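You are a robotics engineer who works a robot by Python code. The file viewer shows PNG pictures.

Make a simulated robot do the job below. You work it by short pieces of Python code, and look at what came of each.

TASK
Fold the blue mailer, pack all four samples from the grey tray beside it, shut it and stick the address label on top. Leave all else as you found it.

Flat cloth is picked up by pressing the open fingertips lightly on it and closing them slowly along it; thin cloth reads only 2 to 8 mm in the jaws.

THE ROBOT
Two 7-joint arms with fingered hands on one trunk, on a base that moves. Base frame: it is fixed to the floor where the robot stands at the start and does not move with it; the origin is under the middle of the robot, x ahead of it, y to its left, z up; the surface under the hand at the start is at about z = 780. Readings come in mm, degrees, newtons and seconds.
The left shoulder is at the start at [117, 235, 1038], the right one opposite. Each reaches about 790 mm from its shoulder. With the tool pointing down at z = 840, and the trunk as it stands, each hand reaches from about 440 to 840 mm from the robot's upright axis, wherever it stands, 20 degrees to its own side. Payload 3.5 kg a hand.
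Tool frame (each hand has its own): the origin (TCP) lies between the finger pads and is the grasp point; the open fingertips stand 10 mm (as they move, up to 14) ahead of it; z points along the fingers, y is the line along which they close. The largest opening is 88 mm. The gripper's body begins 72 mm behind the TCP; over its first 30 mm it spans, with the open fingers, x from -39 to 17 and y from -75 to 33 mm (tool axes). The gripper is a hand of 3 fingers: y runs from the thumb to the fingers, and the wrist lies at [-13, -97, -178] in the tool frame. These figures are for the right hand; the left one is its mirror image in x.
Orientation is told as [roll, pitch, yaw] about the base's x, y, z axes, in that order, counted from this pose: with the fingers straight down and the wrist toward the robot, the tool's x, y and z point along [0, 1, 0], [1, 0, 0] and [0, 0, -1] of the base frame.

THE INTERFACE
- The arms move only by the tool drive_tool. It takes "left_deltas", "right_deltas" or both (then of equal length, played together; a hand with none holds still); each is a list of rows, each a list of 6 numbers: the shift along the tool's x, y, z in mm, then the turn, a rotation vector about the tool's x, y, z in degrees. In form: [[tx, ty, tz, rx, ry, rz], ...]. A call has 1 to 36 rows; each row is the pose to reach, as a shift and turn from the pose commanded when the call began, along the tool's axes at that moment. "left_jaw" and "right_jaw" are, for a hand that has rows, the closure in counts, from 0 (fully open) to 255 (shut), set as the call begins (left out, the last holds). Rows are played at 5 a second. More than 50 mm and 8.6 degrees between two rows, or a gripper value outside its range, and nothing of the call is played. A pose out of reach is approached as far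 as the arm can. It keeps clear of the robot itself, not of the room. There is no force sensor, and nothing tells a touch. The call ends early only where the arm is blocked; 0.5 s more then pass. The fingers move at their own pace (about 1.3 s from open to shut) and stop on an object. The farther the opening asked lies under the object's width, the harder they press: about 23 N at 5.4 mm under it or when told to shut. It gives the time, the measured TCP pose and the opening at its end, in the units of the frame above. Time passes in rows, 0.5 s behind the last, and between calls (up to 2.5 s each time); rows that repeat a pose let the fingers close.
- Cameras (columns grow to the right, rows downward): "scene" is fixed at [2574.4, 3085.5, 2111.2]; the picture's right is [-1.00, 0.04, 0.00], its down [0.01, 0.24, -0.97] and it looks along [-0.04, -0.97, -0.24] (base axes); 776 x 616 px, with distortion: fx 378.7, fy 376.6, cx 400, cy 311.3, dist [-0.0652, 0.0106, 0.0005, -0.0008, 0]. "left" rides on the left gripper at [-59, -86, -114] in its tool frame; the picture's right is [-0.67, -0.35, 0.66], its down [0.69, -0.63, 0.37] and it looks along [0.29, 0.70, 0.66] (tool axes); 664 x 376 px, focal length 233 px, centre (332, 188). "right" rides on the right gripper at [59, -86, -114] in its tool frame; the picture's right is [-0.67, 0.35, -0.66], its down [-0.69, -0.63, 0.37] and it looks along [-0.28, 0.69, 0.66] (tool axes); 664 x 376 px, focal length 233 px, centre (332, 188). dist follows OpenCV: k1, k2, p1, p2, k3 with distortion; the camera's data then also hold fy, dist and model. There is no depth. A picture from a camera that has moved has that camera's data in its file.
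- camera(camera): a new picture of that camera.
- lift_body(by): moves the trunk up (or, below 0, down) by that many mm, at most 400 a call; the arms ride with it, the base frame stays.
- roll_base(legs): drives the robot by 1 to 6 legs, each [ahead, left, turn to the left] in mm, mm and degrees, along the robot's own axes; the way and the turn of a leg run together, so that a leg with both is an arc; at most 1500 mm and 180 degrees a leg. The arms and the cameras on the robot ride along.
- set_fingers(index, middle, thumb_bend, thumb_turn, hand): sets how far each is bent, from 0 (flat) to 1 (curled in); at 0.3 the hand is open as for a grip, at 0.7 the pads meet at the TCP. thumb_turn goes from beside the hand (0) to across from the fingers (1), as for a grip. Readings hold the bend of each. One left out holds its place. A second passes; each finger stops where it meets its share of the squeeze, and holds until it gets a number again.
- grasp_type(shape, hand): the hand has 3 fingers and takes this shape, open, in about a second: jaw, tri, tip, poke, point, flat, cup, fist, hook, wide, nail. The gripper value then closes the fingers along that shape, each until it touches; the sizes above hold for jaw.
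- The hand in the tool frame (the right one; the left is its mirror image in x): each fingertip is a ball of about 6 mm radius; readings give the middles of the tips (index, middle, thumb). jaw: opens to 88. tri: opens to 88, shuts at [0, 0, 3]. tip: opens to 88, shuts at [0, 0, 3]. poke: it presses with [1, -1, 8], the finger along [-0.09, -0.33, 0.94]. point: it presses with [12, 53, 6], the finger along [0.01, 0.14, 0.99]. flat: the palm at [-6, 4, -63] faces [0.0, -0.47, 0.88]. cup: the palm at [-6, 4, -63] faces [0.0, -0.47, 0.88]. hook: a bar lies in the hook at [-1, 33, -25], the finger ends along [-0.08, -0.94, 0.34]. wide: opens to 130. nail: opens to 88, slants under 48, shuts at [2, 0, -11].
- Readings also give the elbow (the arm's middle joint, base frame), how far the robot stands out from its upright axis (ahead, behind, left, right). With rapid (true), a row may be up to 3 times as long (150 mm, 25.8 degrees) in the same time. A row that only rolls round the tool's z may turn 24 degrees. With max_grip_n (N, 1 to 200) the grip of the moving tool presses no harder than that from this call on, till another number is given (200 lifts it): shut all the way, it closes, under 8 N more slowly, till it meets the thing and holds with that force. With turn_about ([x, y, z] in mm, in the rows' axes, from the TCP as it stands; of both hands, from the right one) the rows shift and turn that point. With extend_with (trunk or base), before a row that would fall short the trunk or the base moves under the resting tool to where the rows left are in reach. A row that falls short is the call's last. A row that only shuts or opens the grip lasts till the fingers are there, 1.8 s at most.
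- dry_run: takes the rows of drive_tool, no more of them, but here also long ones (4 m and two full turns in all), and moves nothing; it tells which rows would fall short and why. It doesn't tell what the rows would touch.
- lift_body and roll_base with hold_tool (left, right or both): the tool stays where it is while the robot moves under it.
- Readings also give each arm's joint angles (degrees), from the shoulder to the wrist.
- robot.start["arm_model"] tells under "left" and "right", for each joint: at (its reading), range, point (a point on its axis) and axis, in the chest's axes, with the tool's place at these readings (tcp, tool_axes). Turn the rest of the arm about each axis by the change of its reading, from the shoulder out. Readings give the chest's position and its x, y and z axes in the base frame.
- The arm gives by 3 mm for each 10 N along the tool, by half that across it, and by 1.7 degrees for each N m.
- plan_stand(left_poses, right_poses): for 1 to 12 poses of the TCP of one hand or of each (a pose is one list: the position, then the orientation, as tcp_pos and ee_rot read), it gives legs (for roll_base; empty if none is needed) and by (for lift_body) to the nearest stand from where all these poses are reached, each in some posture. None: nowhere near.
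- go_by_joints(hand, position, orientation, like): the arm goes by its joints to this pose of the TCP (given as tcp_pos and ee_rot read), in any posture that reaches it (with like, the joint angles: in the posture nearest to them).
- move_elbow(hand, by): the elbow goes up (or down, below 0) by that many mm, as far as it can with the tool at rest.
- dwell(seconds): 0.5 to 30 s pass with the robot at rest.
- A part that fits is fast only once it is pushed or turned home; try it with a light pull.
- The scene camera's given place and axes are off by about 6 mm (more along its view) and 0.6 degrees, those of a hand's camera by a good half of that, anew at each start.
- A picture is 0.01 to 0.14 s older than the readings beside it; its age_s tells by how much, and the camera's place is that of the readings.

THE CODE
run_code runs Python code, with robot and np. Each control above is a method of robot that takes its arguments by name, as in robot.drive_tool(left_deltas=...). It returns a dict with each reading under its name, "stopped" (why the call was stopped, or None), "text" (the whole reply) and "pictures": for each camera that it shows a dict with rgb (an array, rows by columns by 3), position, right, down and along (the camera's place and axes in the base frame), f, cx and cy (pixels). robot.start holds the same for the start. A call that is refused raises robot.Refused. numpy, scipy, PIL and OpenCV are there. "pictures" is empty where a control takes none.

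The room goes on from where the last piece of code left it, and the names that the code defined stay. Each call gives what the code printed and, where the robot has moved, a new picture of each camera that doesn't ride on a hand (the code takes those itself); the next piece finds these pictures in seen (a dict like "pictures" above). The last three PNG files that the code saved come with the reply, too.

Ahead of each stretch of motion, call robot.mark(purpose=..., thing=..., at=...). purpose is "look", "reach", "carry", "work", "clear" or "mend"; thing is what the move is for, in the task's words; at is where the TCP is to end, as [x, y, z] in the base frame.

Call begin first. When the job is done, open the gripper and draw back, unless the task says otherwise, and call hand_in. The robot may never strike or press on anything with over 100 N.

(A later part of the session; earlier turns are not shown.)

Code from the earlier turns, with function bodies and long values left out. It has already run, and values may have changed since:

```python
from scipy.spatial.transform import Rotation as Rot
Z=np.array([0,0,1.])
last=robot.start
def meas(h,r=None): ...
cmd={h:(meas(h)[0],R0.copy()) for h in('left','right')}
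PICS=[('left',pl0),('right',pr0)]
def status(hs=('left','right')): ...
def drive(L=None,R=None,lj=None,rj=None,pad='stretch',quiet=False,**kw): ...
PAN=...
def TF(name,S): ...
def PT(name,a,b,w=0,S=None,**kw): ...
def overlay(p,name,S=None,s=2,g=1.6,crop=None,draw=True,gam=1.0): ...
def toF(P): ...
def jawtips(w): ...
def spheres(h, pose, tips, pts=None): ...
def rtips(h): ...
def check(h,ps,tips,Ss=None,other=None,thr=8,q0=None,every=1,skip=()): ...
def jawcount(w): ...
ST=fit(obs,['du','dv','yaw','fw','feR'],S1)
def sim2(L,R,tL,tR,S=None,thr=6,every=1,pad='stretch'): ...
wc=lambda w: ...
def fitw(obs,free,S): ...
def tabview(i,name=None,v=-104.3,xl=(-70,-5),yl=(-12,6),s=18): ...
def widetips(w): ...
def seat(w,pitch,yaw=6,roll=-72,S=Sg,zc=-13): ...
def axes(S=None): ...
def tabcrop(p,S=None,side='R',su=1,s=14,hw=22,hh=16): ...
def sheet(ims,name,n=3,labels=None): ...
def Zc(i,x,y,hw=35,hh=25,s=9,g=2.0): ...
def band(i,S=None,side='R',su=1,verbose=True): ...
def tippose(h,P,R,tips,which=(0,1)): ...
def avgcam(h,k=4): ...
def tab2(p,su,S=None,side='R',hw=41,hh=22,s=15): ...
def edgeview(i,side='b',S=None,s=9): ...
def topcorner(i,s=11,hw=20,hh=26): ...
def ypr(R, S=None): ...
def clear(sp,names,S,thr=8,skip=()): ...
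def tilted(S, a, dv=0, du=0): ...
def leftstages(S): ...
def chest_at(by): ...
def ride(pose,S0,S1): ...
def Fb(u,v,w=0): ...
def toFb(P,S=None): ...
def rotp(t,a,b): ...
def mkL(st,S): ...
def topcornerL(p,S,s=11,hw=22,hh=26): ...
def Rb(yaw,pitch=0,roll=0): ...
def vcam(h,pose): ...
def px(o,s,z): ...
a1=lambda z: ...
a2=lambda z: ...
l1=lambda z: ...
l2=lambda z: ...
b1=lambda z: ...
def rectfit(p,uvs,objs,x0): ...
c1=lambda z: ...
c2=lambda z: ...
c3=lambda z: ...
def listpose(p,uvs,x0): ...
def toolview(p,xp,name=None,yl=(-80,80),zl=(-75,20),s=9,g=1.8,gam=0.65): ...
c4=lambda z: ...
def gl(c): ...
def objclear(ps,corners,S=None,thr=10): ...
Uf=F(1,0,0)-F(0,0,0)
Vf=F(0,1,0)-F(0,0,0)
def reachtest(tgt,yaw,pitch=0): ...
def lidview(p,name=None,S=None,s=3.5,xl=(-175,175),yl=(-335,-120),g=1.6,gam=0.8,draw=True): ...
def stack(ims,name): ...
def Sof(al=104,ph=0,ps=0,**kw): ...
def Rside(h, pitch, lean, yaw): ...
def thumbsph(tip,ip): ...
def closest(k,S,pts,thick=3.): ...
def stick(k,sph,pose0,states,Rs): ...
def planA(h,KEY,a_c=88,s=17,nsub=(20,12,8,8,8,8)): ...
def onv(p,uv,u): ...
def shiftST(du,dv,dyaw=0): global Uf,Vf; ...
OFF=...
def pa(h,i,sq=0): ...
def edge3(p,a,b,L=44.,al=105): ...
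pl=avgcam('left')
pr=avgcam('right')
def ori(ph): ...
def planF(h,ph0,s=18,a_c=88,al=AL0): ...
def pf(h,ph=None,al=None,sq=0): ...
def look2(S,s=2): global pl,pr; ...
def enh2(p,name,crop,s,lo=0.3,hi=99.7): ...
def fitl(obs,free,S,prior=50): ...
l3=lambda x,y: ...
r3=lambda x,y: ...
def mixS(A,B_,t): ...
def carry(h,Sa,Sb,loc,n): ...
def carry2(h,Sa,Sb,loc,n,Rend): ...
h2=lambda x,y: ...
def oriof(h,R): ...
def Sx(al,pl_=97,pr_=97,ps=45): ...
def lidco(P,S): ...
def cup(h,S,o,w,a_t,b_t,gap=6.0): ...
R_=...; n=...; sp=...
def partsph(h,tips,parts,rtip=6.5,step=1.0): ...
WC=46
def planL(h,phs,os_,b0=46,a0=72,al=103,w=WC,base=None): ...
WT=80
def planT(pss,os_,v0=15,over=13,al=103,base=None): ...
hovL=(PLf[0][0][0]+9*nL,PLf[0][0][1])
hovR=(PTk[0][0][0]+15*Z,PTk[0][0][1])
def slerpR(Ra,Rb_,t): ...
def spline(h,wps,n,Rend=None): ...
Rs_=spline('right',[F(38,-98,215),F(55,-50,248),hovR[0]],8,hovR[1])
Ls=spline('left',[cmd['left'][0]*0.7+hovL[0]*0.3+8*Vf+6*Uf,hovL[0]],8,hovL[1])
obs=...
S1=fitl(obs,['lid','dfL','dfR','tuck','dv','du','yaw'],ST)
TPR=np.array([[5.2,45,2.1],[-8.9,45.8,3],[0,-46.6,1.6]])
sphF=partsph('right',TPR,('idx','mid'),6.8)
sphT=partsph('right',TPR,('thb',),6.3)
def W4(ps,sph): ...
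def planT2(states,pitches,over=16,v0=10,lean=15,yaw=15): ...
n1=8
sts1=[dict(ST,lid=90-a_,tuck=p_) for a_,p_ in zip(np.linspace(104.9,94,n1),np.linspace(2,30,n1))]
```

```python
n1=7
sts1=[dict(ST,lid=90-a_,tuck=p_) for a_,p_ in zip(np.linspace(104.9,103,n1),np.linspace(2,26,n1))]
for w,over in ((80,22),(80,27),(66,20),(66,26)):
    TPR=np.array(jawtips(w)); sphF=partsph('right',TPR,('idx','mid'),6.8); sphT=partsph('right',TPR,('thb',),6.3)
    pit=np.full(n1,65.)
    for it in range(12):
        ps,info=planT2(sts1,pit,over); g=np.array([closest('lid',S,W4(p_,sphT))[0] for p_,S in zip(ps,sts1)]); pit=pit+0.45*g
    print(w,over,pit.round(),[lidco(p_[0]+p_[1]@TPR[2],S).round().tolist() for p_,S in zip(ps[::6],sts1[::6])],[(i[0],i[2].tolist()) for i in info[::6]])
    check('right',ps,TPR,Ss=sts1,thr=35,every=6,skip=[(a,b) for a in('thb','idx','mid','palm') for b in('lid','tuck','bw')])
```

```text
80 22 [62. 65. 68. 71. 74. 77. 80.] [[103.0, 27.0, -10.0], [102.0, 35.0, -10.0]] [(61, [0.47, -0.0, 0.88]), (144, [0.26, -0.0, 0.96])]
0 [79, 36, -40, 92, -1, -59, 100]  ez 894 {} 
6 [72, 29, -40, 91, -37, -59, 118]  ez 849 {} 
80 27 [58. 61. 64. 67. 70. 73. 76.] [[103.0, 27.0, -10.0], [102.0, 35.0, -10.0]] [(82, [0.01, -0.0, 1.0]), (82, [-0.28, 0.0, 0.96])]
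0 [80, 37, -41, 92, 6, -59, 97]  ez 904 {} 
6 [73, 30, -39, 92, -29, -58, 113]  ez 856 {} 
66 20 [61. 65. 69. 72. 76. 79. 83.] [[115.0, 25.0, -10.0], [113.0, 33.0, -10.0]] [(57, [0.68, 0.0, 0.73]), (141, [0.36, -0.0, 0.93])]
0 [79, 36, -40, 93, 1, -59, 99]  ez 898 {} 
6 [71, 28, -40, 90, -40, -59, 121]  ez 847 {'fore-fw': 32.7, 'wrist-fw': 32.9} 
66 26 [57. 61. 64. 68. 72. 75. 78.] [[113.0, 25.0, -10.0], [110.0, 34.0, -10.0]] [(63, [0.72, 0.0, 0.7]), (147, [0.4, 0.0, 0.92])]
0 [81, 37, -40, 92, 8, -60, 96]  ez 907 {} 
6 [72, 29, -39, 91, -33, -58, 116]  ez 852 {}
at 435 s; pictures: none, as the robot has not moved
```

```python
TPR=np.array([[5.4,45.3,2.3],[-8.9,45.8,3.4],[0,-46.6,1.6]]); sphF=partsph('right',TPR,('idx','mid'),6.8); sphT=partsph('right',TPR,('thb',),6.3)
pit=np.full(n1,65.)
for it in range(12):
    P1,info=planT2(sts1,pit,21); g=np.array([closest('lid',S,W4(p_,sphT))[0] for p_,S in zip(P1,sts1)]); pit=pit+0.45*g
print(pit.round())
Rl,_=TF('lid',ST); ad=Rl[:,0]; nd=-Rl[:,2]
OFF['right']=-0.5*(meas('right')[0]-cmd['right'][0])
tg=(P1[0][0]+OFF['right'],P1[0][1])
Rs_=[((cmd['right'][0]+tg[0]+14*ad-5*nd)/2+2*Z,tg[1]),(tg[0]+12*ad-4*nd,tg[1]),(tg[0]+4*ad-1*nd,tg[1]),(tg[0]-1*ad,tg[1]),(tg[0]-3.5*ad,tg[1])]
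check('right',Rs_,TPR,thr=12)
robot.mark(purpose='work',thing='tuck of the blue mailer',at=[float(x) for x in P1[-1][0]])
drive(R=Rs_)
print(rtips('right').round(1),[lidco(meas('right')[0]+meas('right')[1]@t,ST).round(1) for t in rtips('right')])
look2(dict(ST))
```

```text
[62. 65. 69. 72. 75. 78. 81.]
0 [79, 37, -39, 96, 2, -63, 99]  ez 898 {'idx-tuck': 10.2, 'mid-tuck': 9.0} 
1 [79, 36, -40, 93, 0, -60, 99]  ez 899 {'thb-lid': 3.6, 'thb-tuck': 10.1, 'idx-tuck': 10.5, 'mid-tuck': 10.3} 
2 [79, 36, -40, 92, -1, -59, 100]  ez 895 {'thb-lid': 0.6, 'idx-tuck': 3.4, 'mid-tuck': 3.5} 
3 [78, 36, -40, 92, -2, -59, 100]  ez 892 {'thb-lid': -0.4, 'idx-tuck': -1.2, 'mid-tuck': -0.8} 
4 [78, 36, -40, 93, -2, -59, 101]  ez 890 {'thb-lid': -0.4, 'idx-tuck': -3.4, 'mid-tuck': -3.3} 
{"right joints allow a turn about the tool's z of": [110.0, -320.0]}
t 436.6
right B [  82.6 -103.9  209.5] err(B) [-3.4  1.4  2.5] aerr [ 0.1 -0.5  0. ] w 80.0 tips [[108.5, -101.8, 253.9], [112.7, -112.6, 244.4], [59.9, -99.9, 168.5]] q [78.0, 36.0, -40.0, 94.0, -2.0, -60.0, 101.0] elb [399.0, -324.0, 892.0]
[[  4.9  51.2   1.9]
 [ -8.8  45.8   5. ]
 [  0.5 -47.    1.7]] [array([196.1,  21.6,  12. ]), array([187.7,  10.5,  17.6]), array([101.1,  27.5, -12.8])]
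[ -0.2 -30.    2.2] [  0.5 -47.    1.7]
[110.4, 144.5, 122.9] [81.6, 27.5, 168.5]
at 437 s; pictures: scene, l.png, r.png
```

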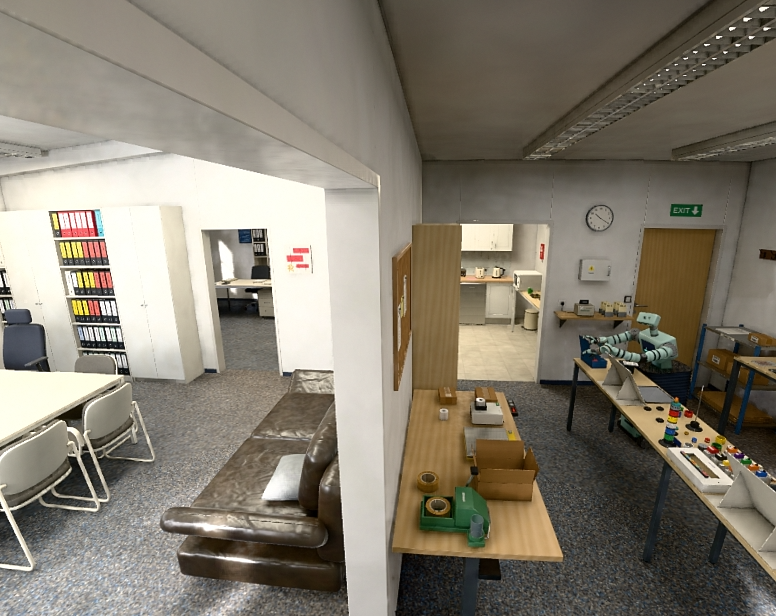

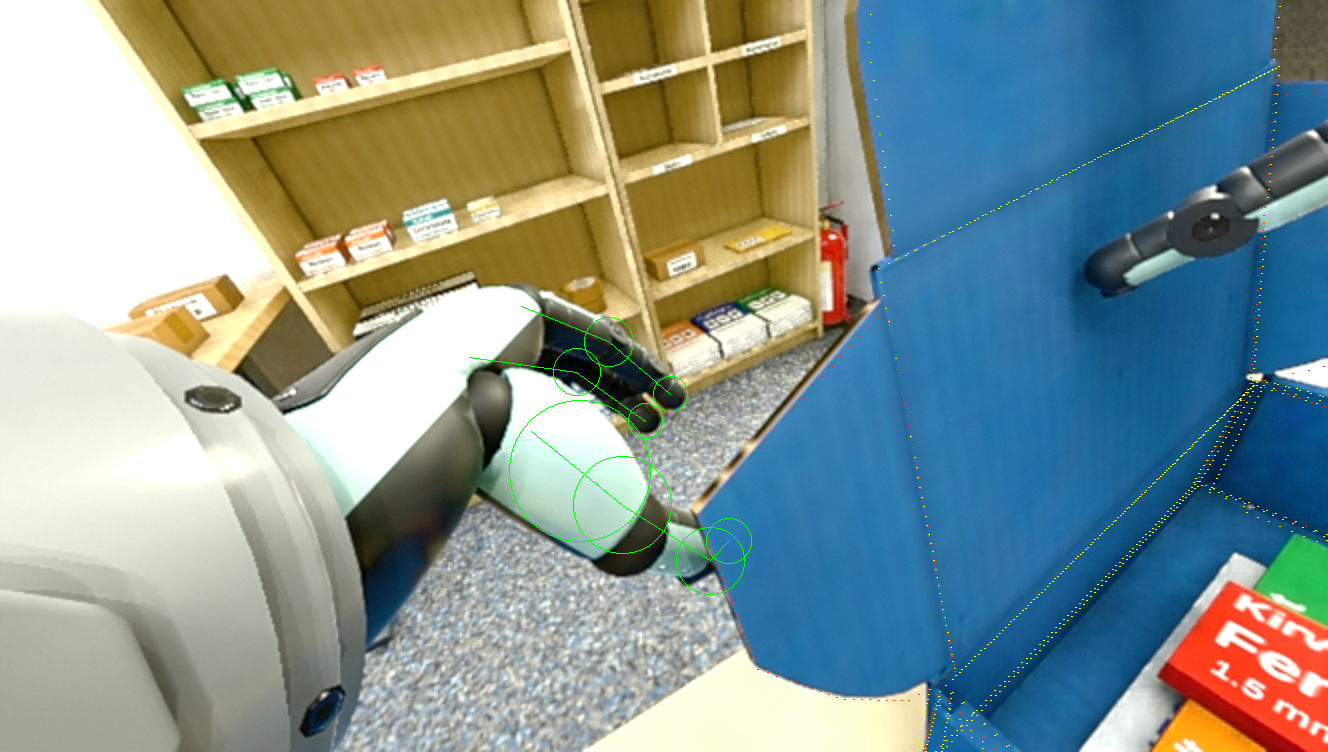

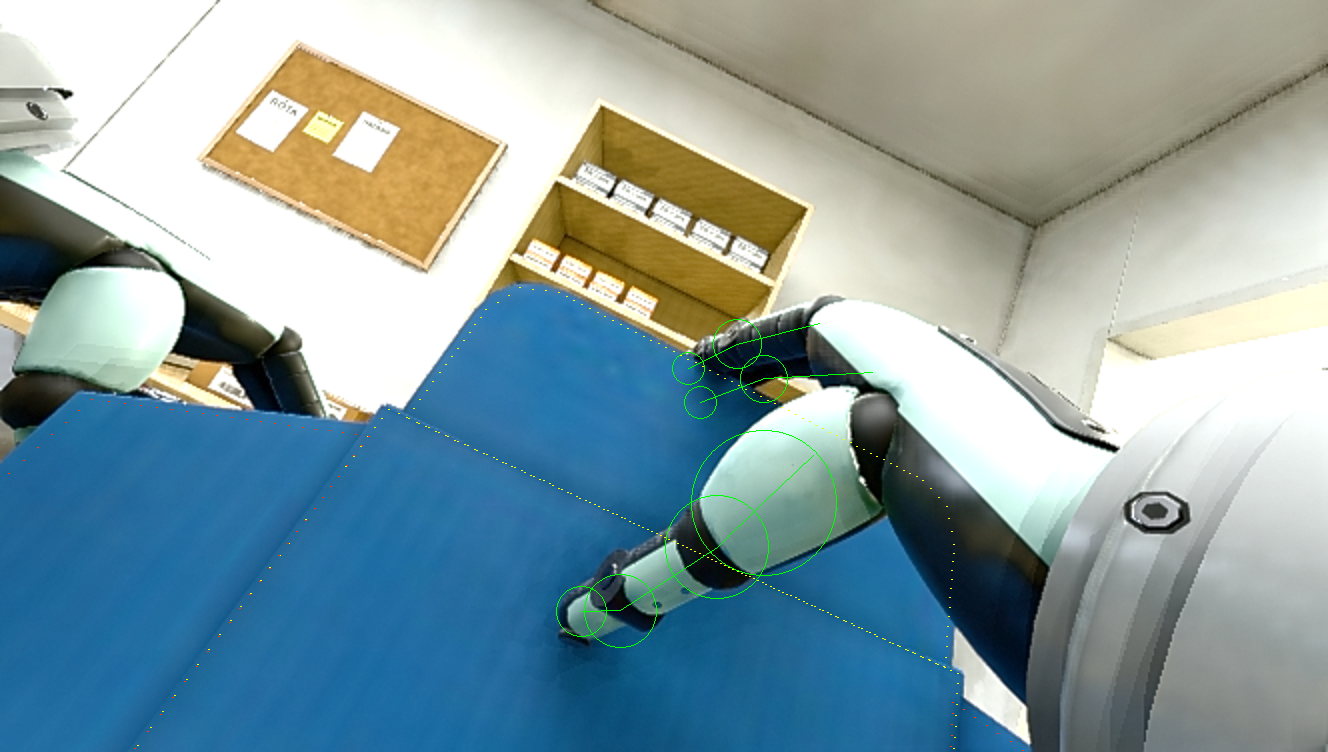

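```python
off1=OFF['right']-3.5*ad+3.5*nd
Rs_=[(p_+off1,R_) for p_,R_ in P1[1:]]
drive(R=Rs_)
print(rtips('right').round(1),[lidco(meas('right')[0]+meas('right')[1]@t,sts1[-1]).round(1) for t in rtips('right')])
look2(sts1[-1])
```

```text
{"right joints allow a turn about the tool's z of": [90.0, -310.0]}
t 438.3
right B [  68.5 -102.5  213.1] err(B) [-3.3  0.8  3.5] aerr [-0.3 -0.1  0.3] w 81.1 tips [[80.6, -105.5, 258.2], [86.5, -117.9, 254.9], [59.9, -94.9, 167.8]] q [71.0, 29.0, -39.0, 92.0, -37.0, -58.0, 118.0] elb [383.0, -300.0, 847.0]
[[  4.7  46.5   3. ]
 [ -9.4  46.9   4.2]
 [ -1.7 -46.7   1.9]] [array([193.4,  20.3,  -9.9]), array([191.2,   7.4,  -4.4]), array([100.8,  32.5,  -8.8])]
[ -0.2 -30.    2.2] [ -1.7 -46.7   1.9]
[110.0, 145.2, 124.1] [82.0, 32.5, 167.8]
at 438 s; pictures: scene, l.png, r.png
```

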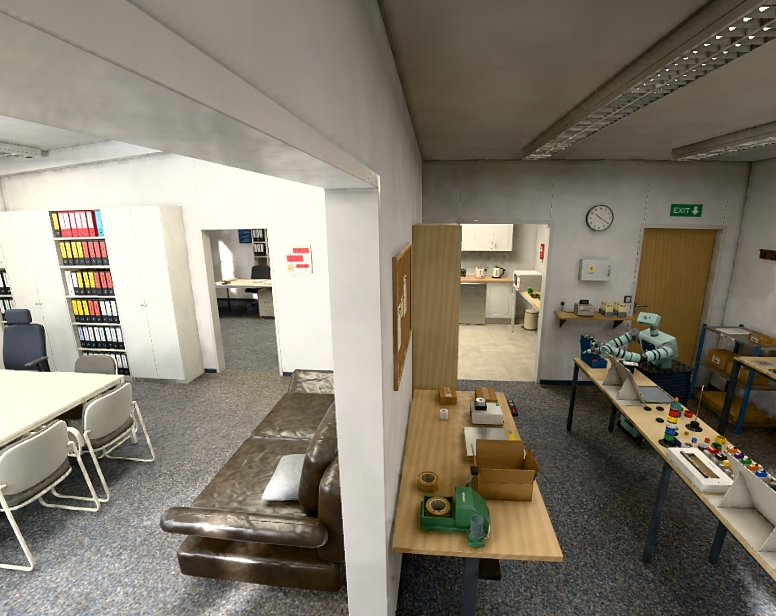

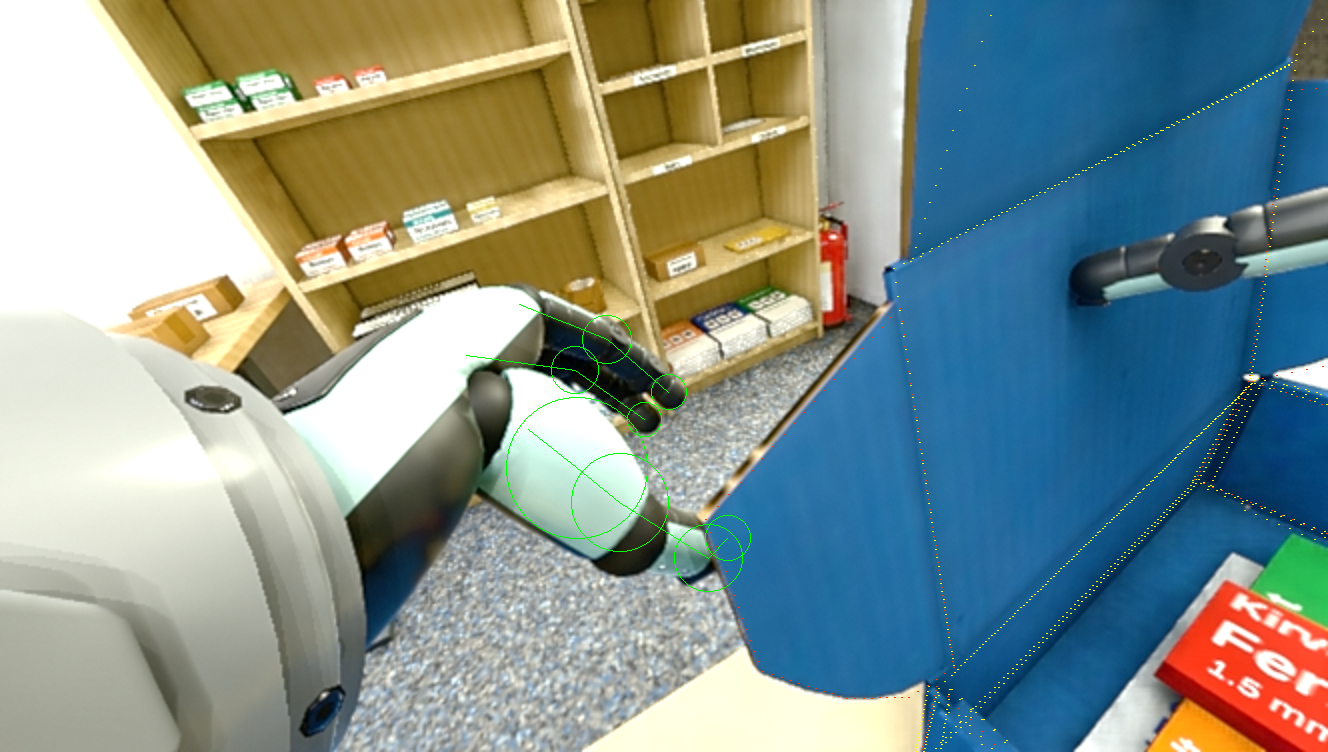

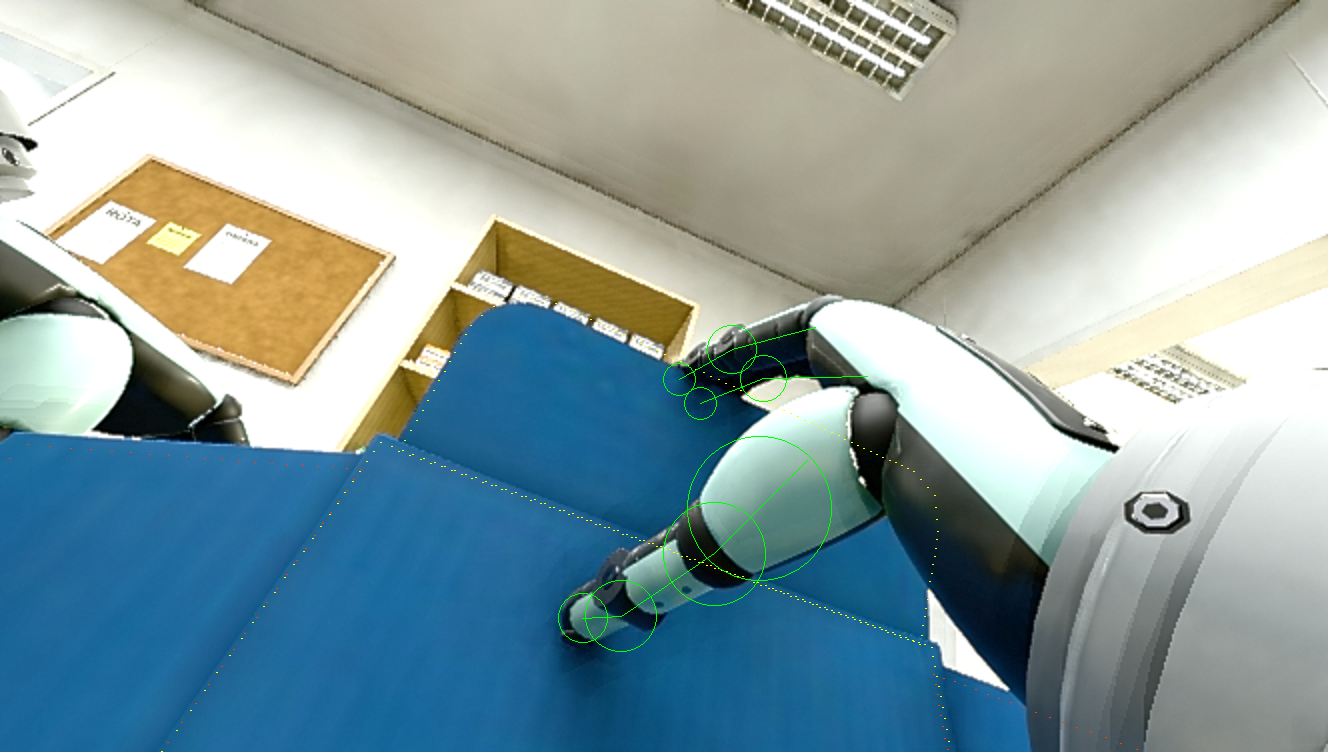

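```python
obs=[(pl,h2(707,520),'dfL',(236,160,0)),(pl,h2(757,670),'dfL',(192,160,0)),(pl,h2(892,269),'lid',(264,101.5,0)),(pl,h2(1287,62),'lid',(264,-101.5,0)),(pl,h2(1252,378),'lid',(136,-103,0)),(pl,h2(930,684),'bw',(135,109,-3)),
(pl,h2(922,40),'tuck',(264,96,0),(306,95,0)),(pl,h2(912,252),'tuck',(264,96,0),(306,95,0)),(pl,h2(1308,8),'tuck',(264,-96,0),(306,-95,0)),
(pr,h2(14,434),'dfL',(236,160,0)),(pr,h2(378,436),'lid',(264,101.5,0)),(pr,h2(940,646),'lid',(264,-101.5,0)),(pr,h2(570,316),'tuck',(324.5,80,0),(324.5,0,0)),(pr,h2(660,360),'tuck',(324.5,80,0),(324.5,0,0))]
S1=fitl(obs,['lid','dfL','tuck','dv','du','yaw'],sts1[-1])
ps_m=meas('right'); tp=rtips('right'); W_=W4(ps_m,partsph('right',tp,('idx','mid'),6.8)); m=partsph('right',tp,('idx','mid'),6.8)[:,0]>0
print(closest('tuck',S1,W_[m]),closest('tuck',S1,W_[~m]),closest('lid',S1,W4(ps_m,sphT))[0])
```

```text
{'lid': -12.6, 'dfL': 0.7, 'tuck': 12.1, 'dv': -133.2, 'du': -18.8, 'yaw': 4.9} res [-2.   2.2  1.4  3.2  0.1  0.6  3.5 -0.6 -2.1  1.8 -1.8 -1.3 -3.2  0.5
 -1.3  2.6  3.9 -1.   1.9 -5.7 -0.1 -5.1 -4.1]
(np.float64(-2.5253104959620876), 49, array([324.5       ,  18.06142408,  -2.5       ]), array([ 0.04879791, -0.00261346,  0.99880525])) (np.float64(-5.00561640683588), 55, array([324.5       ,   2.98420338,  -2.5       ]), array([ 0.25908988, -0.01387602,  0.96575354])) -0.4534147348323767
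at 438 s; pictures: none, as the robot has not moved
```

```python
ST.update(du=-19.0,dv=-133.5,yaw=4.8,lid=-12.6,tuck=12); shiftST(0,0)
def follow(h,k,pt,states,Rs,pose=None):
    # keep the hand's point that lies on panel point pt on it
    p,R=pose or cmd[h]; c=R.T@(PT(k,*pt,S=states[0])-p)
    return [(PT(k,*pt,S=S)-R_@c,R_) for S,R_ in zip(states[1:],Rs)]
psT=[12,14,18,23,29,35]; alT=[102.6,102.6,102.4,102.2,102,102]; pitT=[80,78,76,73,70]
stsT=[dict(ST,lid=90-a_,tuck=p_) for a_,p_ in zip(alT,psT)]
PP=follow('right','tuck',(324.5,10,-2.5),stsT,[Rside('right',p_,15,15) for p_ in pitT])
Rs_=[(cmd['right'][0]-3.5*Z,cmd['right'][1])]+[(p_-d*Z+e*Uf,R_) for (p_,R_),d,e in zip(PP,(6,6.5,6.5,6.5,6.5),(0.5,1,2,3,3))]
check('right',Rs_,TPR,Ss=[stsT[0]]+stsT[1:],thr=8,every=2)
drive(R=Rs_)
print(rtips('right').round(1))
look2(stsT[-1])
```

```text
0 [71, 28, -40, 89, -40, -58, 120]  ez 845 {'thb-lid': -5.0, 'idx-tuck': -6.9, 'mid-tuck': -6.3} 
2 [70, 30, -39, 93, -34, -58, 116]  ez 844 {'thb-lid': 4.3, 'idx-tuck': -6.5, 'mid-tuck': -6.0} 
4 [69, 32, -38, 99, -23, -61, 108]  ez 845 {'idx-tuck': -5.8, 'mid-tuck': -6.2} 
5 [69, 33, -38, 102, -16, -63, 105]  ez 846 {'idx-tuck': -6.5, 'mid-tuck': -6.2} 
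{"right joints allow a turn about the tool's z of": [80.0, -310.0]}
t 440.0
right B [  38.  -109.1  204.2] err(B) [-3.  -0.8  4.2] aerr [-0.3 -0.9  0.2] w 77.9 tips [[56.5, -107.3, 238.3], [60.4, -119.8, 238.5], [21.2, -102.7, 161.0]] q [69.0, 33.0, -38.0, 104.0, -16.0, -64.0, 105.0] elb [376.0, -324.0, 845.0]
[[  4.   38.2   5.7]
 [ -8.6  41.2   3.9]
 [  0.6 -46.8   1.9]]
[  0.6 -29.4   1.6] [  0.6 -46.8   1.9]
[109.3, 143.7, 123.1] [42.7, 27.4, 161.0]
at 441 s; pictures: scene, l.png, r.png
```

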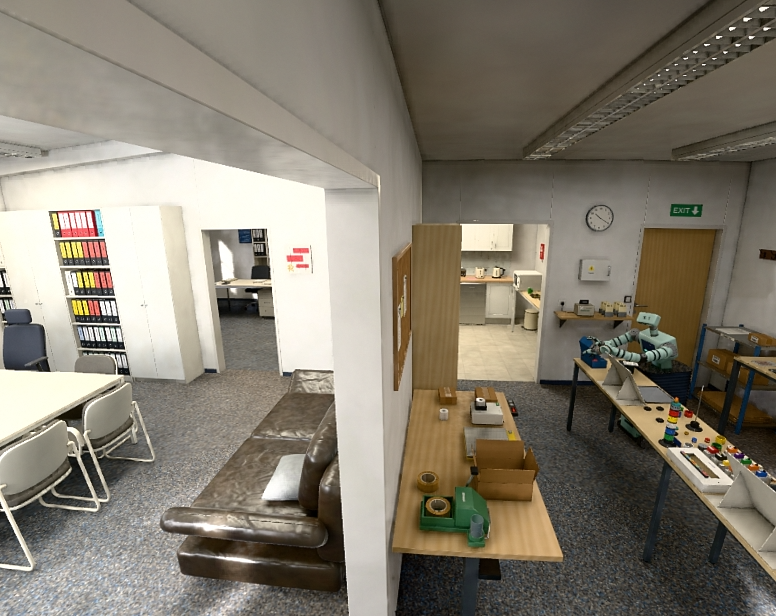

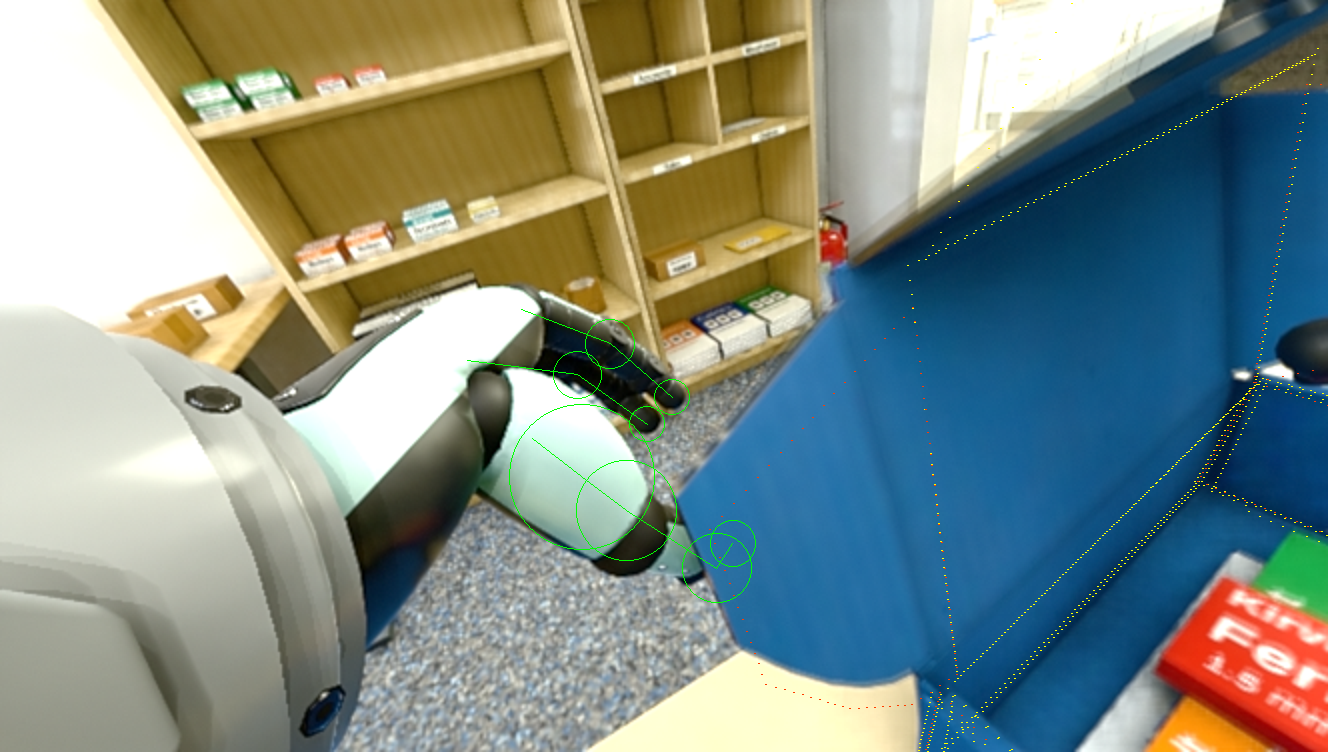

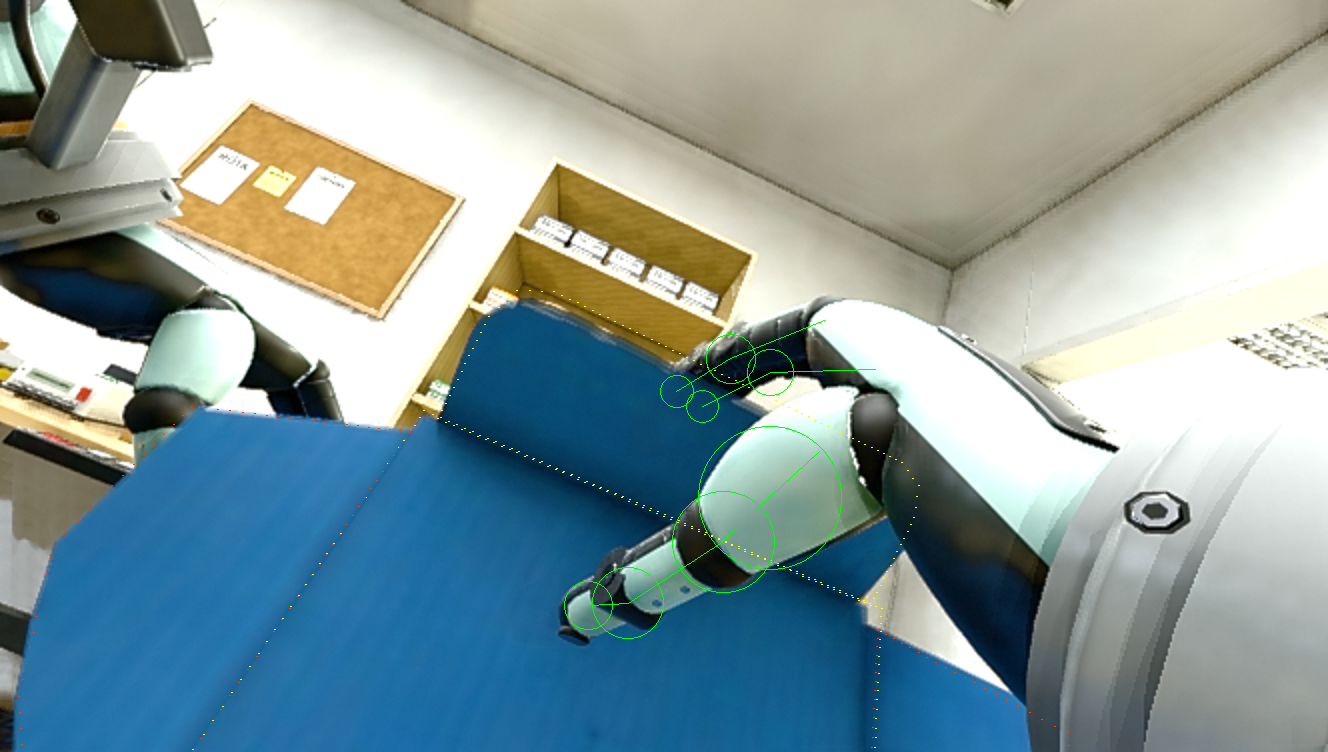

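```python
look2(stsT[-1]); print(last['clock'],rtips('right').round(1)); status()
```

```text
[  0.6 -29.4   1.6] [  0.6 -46.8   1.9]
[109.3, 143.7, 123.1] [42.7, 27.4, 161.0]
440.0 [[  4.   38.2   5.7]
 [ -8.6  41.2   3.9]
 [  0.6 -46.8   1.9]]
left B [106.4  17.  130.2] err(B) [-0.9 -2.9 -3.6] aerr [0.3 0.1 0. ] w 45.6 tips [[133.8, 7.7, 137.3], [136.2, 19.3, 129.0], [77.9, 18.9, 123.1]] q [94.0, 33.0, -32.0, 43.0, 101.0, -62.0, 25.0] elb [428.0, 287.0, 964.0]
right B [  38.  -109.1  204.2] err(B) [-3.  -0.8  4.2] aerr [-0.3 -0.9  0.2] w 77.9 tips [[56.5, -107.3, 238.3], [60.4, -119.8, 238.5], [21.2, -102.7, 161.0]] q [69.0, 33.0, -38.0, 104.0, -16.0, -64.0, 105.0] elb [376.0, -324.0, 845.0]
at 441 s; pictures: l.png, r.png
```

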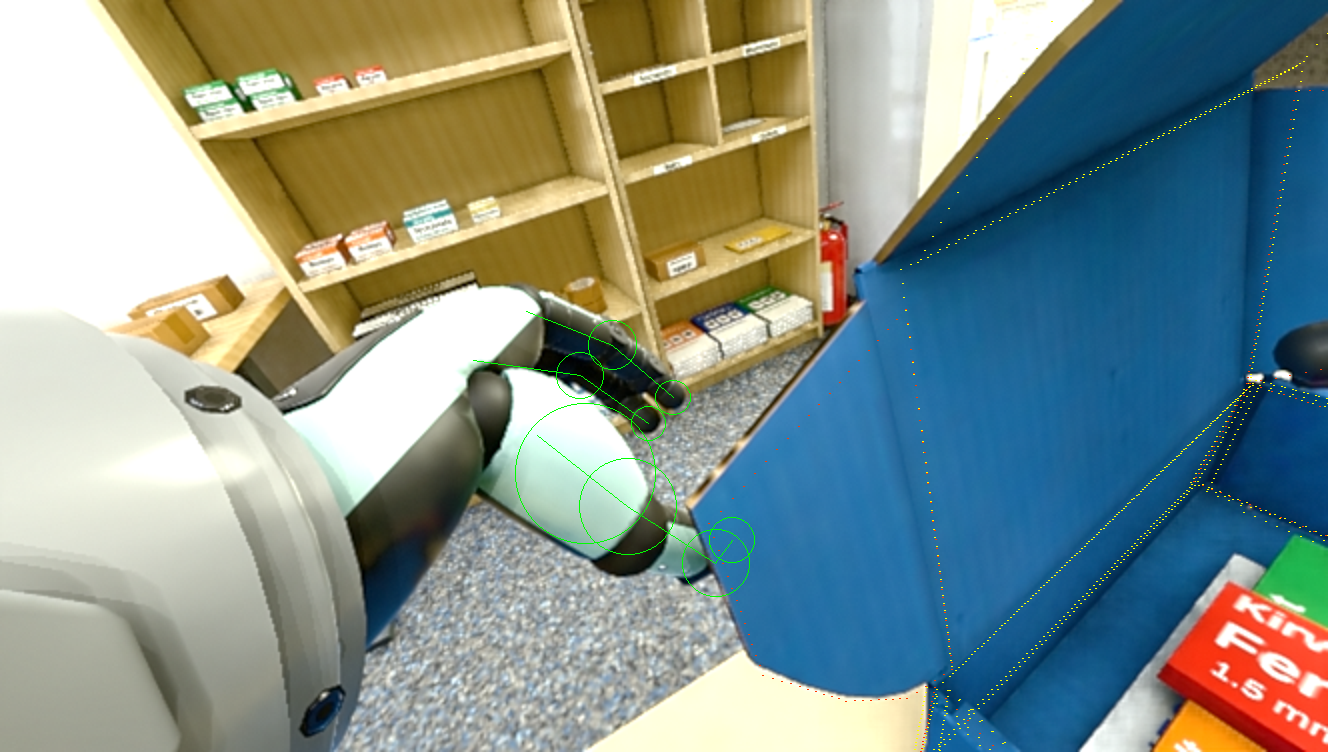

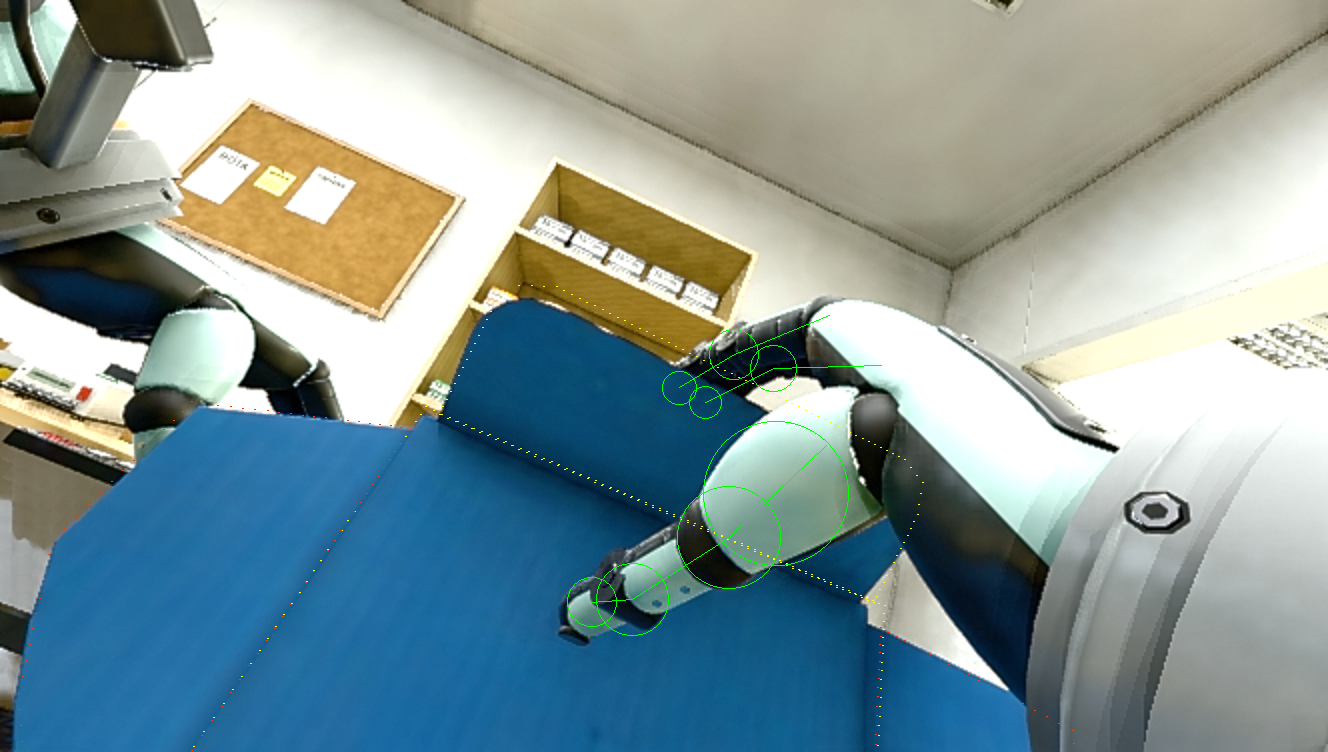

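```python
obs=[(pl,h2(692,510),'dfL',(236,160,0)),(pl,h2(752,660),'dfL',(192,160,0)),(pl,h2(864,270),'lid',(264,101.5,0)),(pl,h2(1254,378),'lid',(136,-103,0)),(pl,h2(930,684),'bw',(135,109,-3)),
(pl,h2(1000,122),'tuck',(264,96,0),(306,95,0)),(pl,h2(890,256),'tuck',(264,96,0),(306,95,0)),(pl,h2(1300,36),'tuck',(264,-96,0),(306,-95,0)),
(pr,h2(202,408),'dfL',(236,160,0)),(pr,h2(54,541),'dfL',(192,160,0)),(pr,h2(423,418),'lid',(264,101.5,0)),(pr,h2(867,605),'lid',(264,-101.5,0)),(pr,h2(570,312),'tuck',(324.5,80,0),(324.5,0,0)),(pr,h2(660,358),'tuck',(324.5,80,0),(324.5,0,0)),(pr,h2(1005,690),'dfR',(236,-160,0),(255,-101.5,0))]
S1=fitl(obs,['lid','dfL','tuck','dv','du','yaw'],stsT[-1])
def campose(p):
    h=p['hand']; p0=robot.start['pictures'][h] if h in robot.start['pictures'] else None
    return np.array(p['position']),np.stack([p['right'],p['down'],p['along']],1)
# tool pose from the camera's pose
def toolfromcam(p):
    h=p['hand']; m=-1 if h=='left' else 1
    C={'left':np.array([[-0.67,-0.35,0.66],[0.69,-0.63,0.37],[0.29,0.70,0.66]]),'right':np.array([[-0.67,0.35,-0.66],[-0.69,-0.63,0.37],[-0.28,0.69,0.66]])}[h].T
    if h not in CAMT:
        ref=[q for hh,q in PICS if hh==h and abs(q['t']-435.2)<0.2][0]; P_,R_=ref['tcp']; c,M=campose(ref); CAMT[h]=(R_.T@(c-P_),R_.T@Rot.from_matrix(M).as_matrix())
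    c,M=campose(p); R_=Rot.from_matrix(M).as_matrix()@CAMT[h][1].T; return c-R_@CAMT[h][0],R_
CAMT={}
for p in (pl,pr):
    P_,R_=toolfromcam(p); print(p['hand'],CAMT[p['hand']][0].round(1),'now-cmd',(toF(P_)-toF(cmd[p['hand']][0])).round(1),'stale',(toF(meas(p['hand'])[0])-toF(cmd[p['hand']][0])).round(1))
P_,R_=toolfromcam(pr); W_=W4((P_,R_),sphF); m=sphF[:,0]>0
print(closest('tuck',S1,W_[m]),closest('tuck',S1,W_[~m]))
sp,n=spheres('left',toolfromcam(pl),jawtips(WC)); print(clear(sp,n,S1,20))
overlay(pr,'r.png',S=S1,crop=(280,130,440,230),s=7);None
```

```text
{'lid': -16.3, 'dfL': 0.5, 'tuck': 51.1, 'dv': -133.5, 'du': -19.5, 'yaw': 5.0} res [-0.8 -0.1  0.4  2.7  0.7  0.9 -1.7  2.9 -0.3 -0.1  0.7 -0.2 -1.2 -1.
  1.2  2.6  1.2  1.3 -0.9  0.4  0.8 -1.5 -0.6  1.9]
Traceback (most recent call last):
  File "code321", line 17, in <module>
    P_,R_=toolfromcam(p); print(p['hand'],CAMT[p['hand']][0].round(1),'now-cmd',(toF(P_)-toF(cmd[p['hand']][0])).round(1),'stale',(toF(meas(p['hand'])[0])-toF(cmd[p['hand']][0])).round(1))
          ~~~~~~~~~~~^^^
  File "code321", line 13, in toolfromcam
    ref=[q for hh,q in PICS if hh==h and abs(q['t']-435.2)<0.2][0]; P_,R_=ref['tcp']; c,M=campose(ref); CAMT[h]=(R_.T@(c-P_),R_.T@Rot.from_matrix(M).as_matrix())
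                                             ~^^^^^
KeyError: 't'
at 441 s; pictures: none, as the robot has not moved
```

```python
def toolfromcam(p):
    h=p['hand']
    if h not in CAMT:
        refs=[q for hh,q in PICS if hh==h and 418<=q.get('t',0)<=439]; cs=[];Ms=[]
        for ref in refs:
            P_,R_=ref['tcp']; c,M=campose(ref); cs.append(R_.T@(c-P_)); Ms.append(R_.T@Rot.from_matrix(M).as_matrix())
        print(np.std(cs,0).round(2)); CAMT[h]=(np.mean(cs,0),Rot.from_matrix(Ms).mean().as_matrix())
    c,M=campose(p); R_=Rot.from_matrix(M).as_matrix()@CAMT[h][1].T; return c-R_@CAMT[h][0],R_
CAMT={}
for p in (pl,pr):
    P_,R_=toolfromcam(p); print(p['hand'],CAMT[p['hand']][0].round(1),'now-cmd',(toF(P_)-toF(cmd[p['hand']][0])).round(1),'stale',(toF(meas(p['hand'])[0])-toF(cmd[p['hand']][0])).round(1))
P_,R_=toolfromcam(pr); W_=W4((P_,R_),sphF); m=sphF[:,0]>0
print(closest('tuck',S1,W_[m]),closest('tuck',S1,W_[~m]))
sp,n=spheres('left',toolfromcam(pl),jawtips(WC)); print(clear(sp,n,S1,20))
overlay(pr,'r.png',S=S1,crop=(280,130,440,230),s=7);None
```

```text
[0.73 0.84 0.75]
left [ -58.5  -86.3 -113.9] now-cmd [-0.2 -2.5 -1.6] stale [-1.2 -2.8 -3.6]
[0.65 1.   1.29]
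right [  58.5  -87.  -113.5] now-cmd [-2.4  0.8  1.3] stale [-3.  -0.5  4.2]
(np.float64(-2.6814771135281212), 53, array([324.5       ,  17.38012849,  -2.5       ]), array([ 0.26988088, -0.01411042,  0.96279032])) (np.float64(-3.70466592378998), 61, array([324.5       ,   1.06282918,  -2.5       ]), array([ 0.34067511, -0.01781182,  0.94001235]))
{'thb-dfL': 6.4}
at 441 s; pictures: r.png
```

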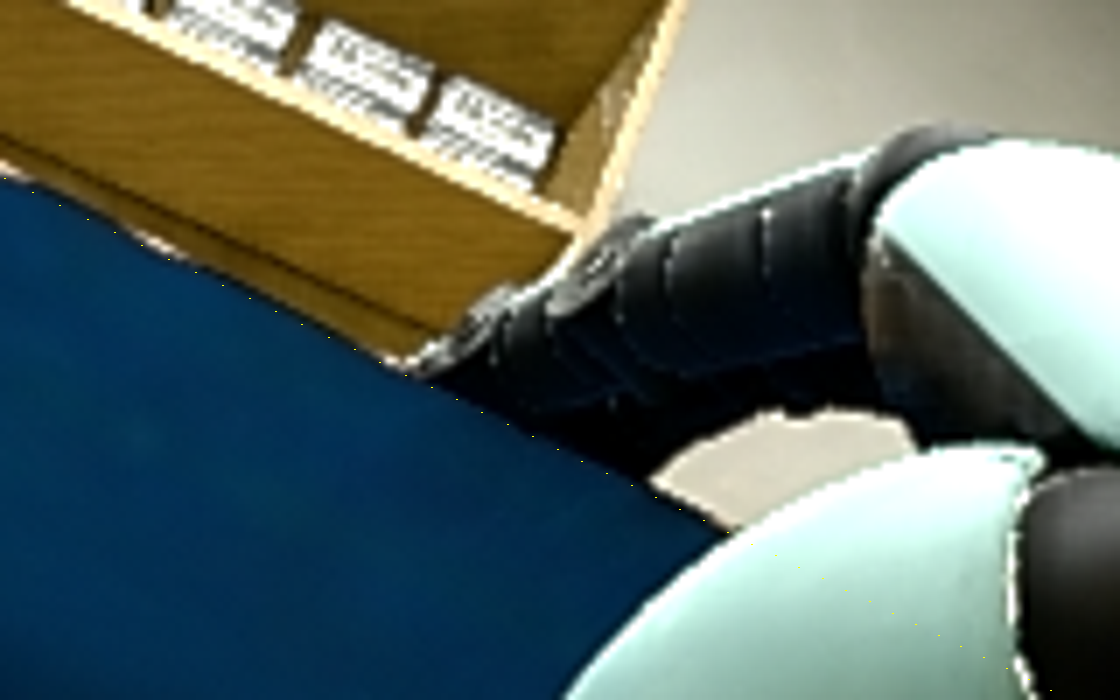

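```python
ST.update(du=-19.4,dv=-133.5,yaw=5.0,lid=-16.3,tuck=51,dfL=0.5); shiftST(0,0)
phs=np.linspace(0.5,108.5,28)
os_=[np.array((15,35,20))+(np.array((16,35,30))-np.array((15,35,20)))*min(1,p_/85) for p_ in phs]
PLf=planL('left',phs,os_,b0=44,a0=66,al=106.3)
print([(i[0],(i[1][:2]-[135,101.5]).round().tolist()) for i in PLf[2][::3]])
OFF['left']=0.3*Uf+2.0*Vf+1.0*Z
print(toF(cmd['left'][0]),[toF(PLf[0][i][0]+OFF['left']) for i in (0,2,4,6)])
robot.mark(purpose='work',thing='left dust flap of the blue mailer',at=[float(x) for x in PLf[0][26][0]])
drive(L=[(PLf[0][i][0]+OFF['left']-b_*Vf-b_*Z,PLf[0][i][1]) for i,b_ in ((0,0),(1,0.5),(2,1),(4,1.5),(6,2))])
status(['right']); print(rtips('right').round(1))
look2(PLf[1][6])
```

```text
[(0, [74.0, 55.0]), (0, [74.0, 53.0]), (0, [74.0, 51.0]), (0, [74.0, 50.0]), (0, [74.0, 48.0]), (31, [66.0, 30.0]), (31, [66.0, 28.0]), (31, [66.0, 27.0]), (31, [66.0, 26.0]), (31, [66.0, 24.0])]
[139.5 141.7 133.8] [array([133.7, 143.3, 134.2]), array([126.2, 142.2, 136.4]), array([118.9, 140.1, 138.5]), array([112.1, 137.1, 140.5])]
{"left joints allow a turn about the tool's z of": [30.0, -80.0]}
t 442.6
left B [ 79.4  10.3 137.2] err(B) [-1.1 -0.6 -1.3] aerr [-0.1  0.1  0. ] w 45.4 tips [[106.5, -0.0, 144.4], [109.3, 11.4, 136.1], [52.0, 14.1, 128.8]] q [89.0, 38.0, -33.0, 57.0, 100.0, -63.0, 33.0] elb [416.0, 317.0, 954.0]
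right B [  38.4 -108.8  202.4] err(B) [-2.6 -0.5  2.4] aerr [-0.1 -0.6  0.1] w 80.0 tips [[57.1, -108.1, 244.3], [62.9, -121.2, 241.3], [22.3, -102.6, 160.1]] q [69.0, 33.0, -38.0, 104.0, -16.0, -64.0, 105.0] elb [374.0, -325.0, 846.0]
[[  5.1  45.5   2.8]
 [ -9.5  46.5   3.5]
 [  0.2 -45.6   2.3]]
[ -1.  -28.9   2.1] [  0.2 -45.6   2.3]
[84.0, 140.8, 128.8] [44.3, 27.1, 160.1]
at 443 s; pictures: scene, l.png, r.png
```

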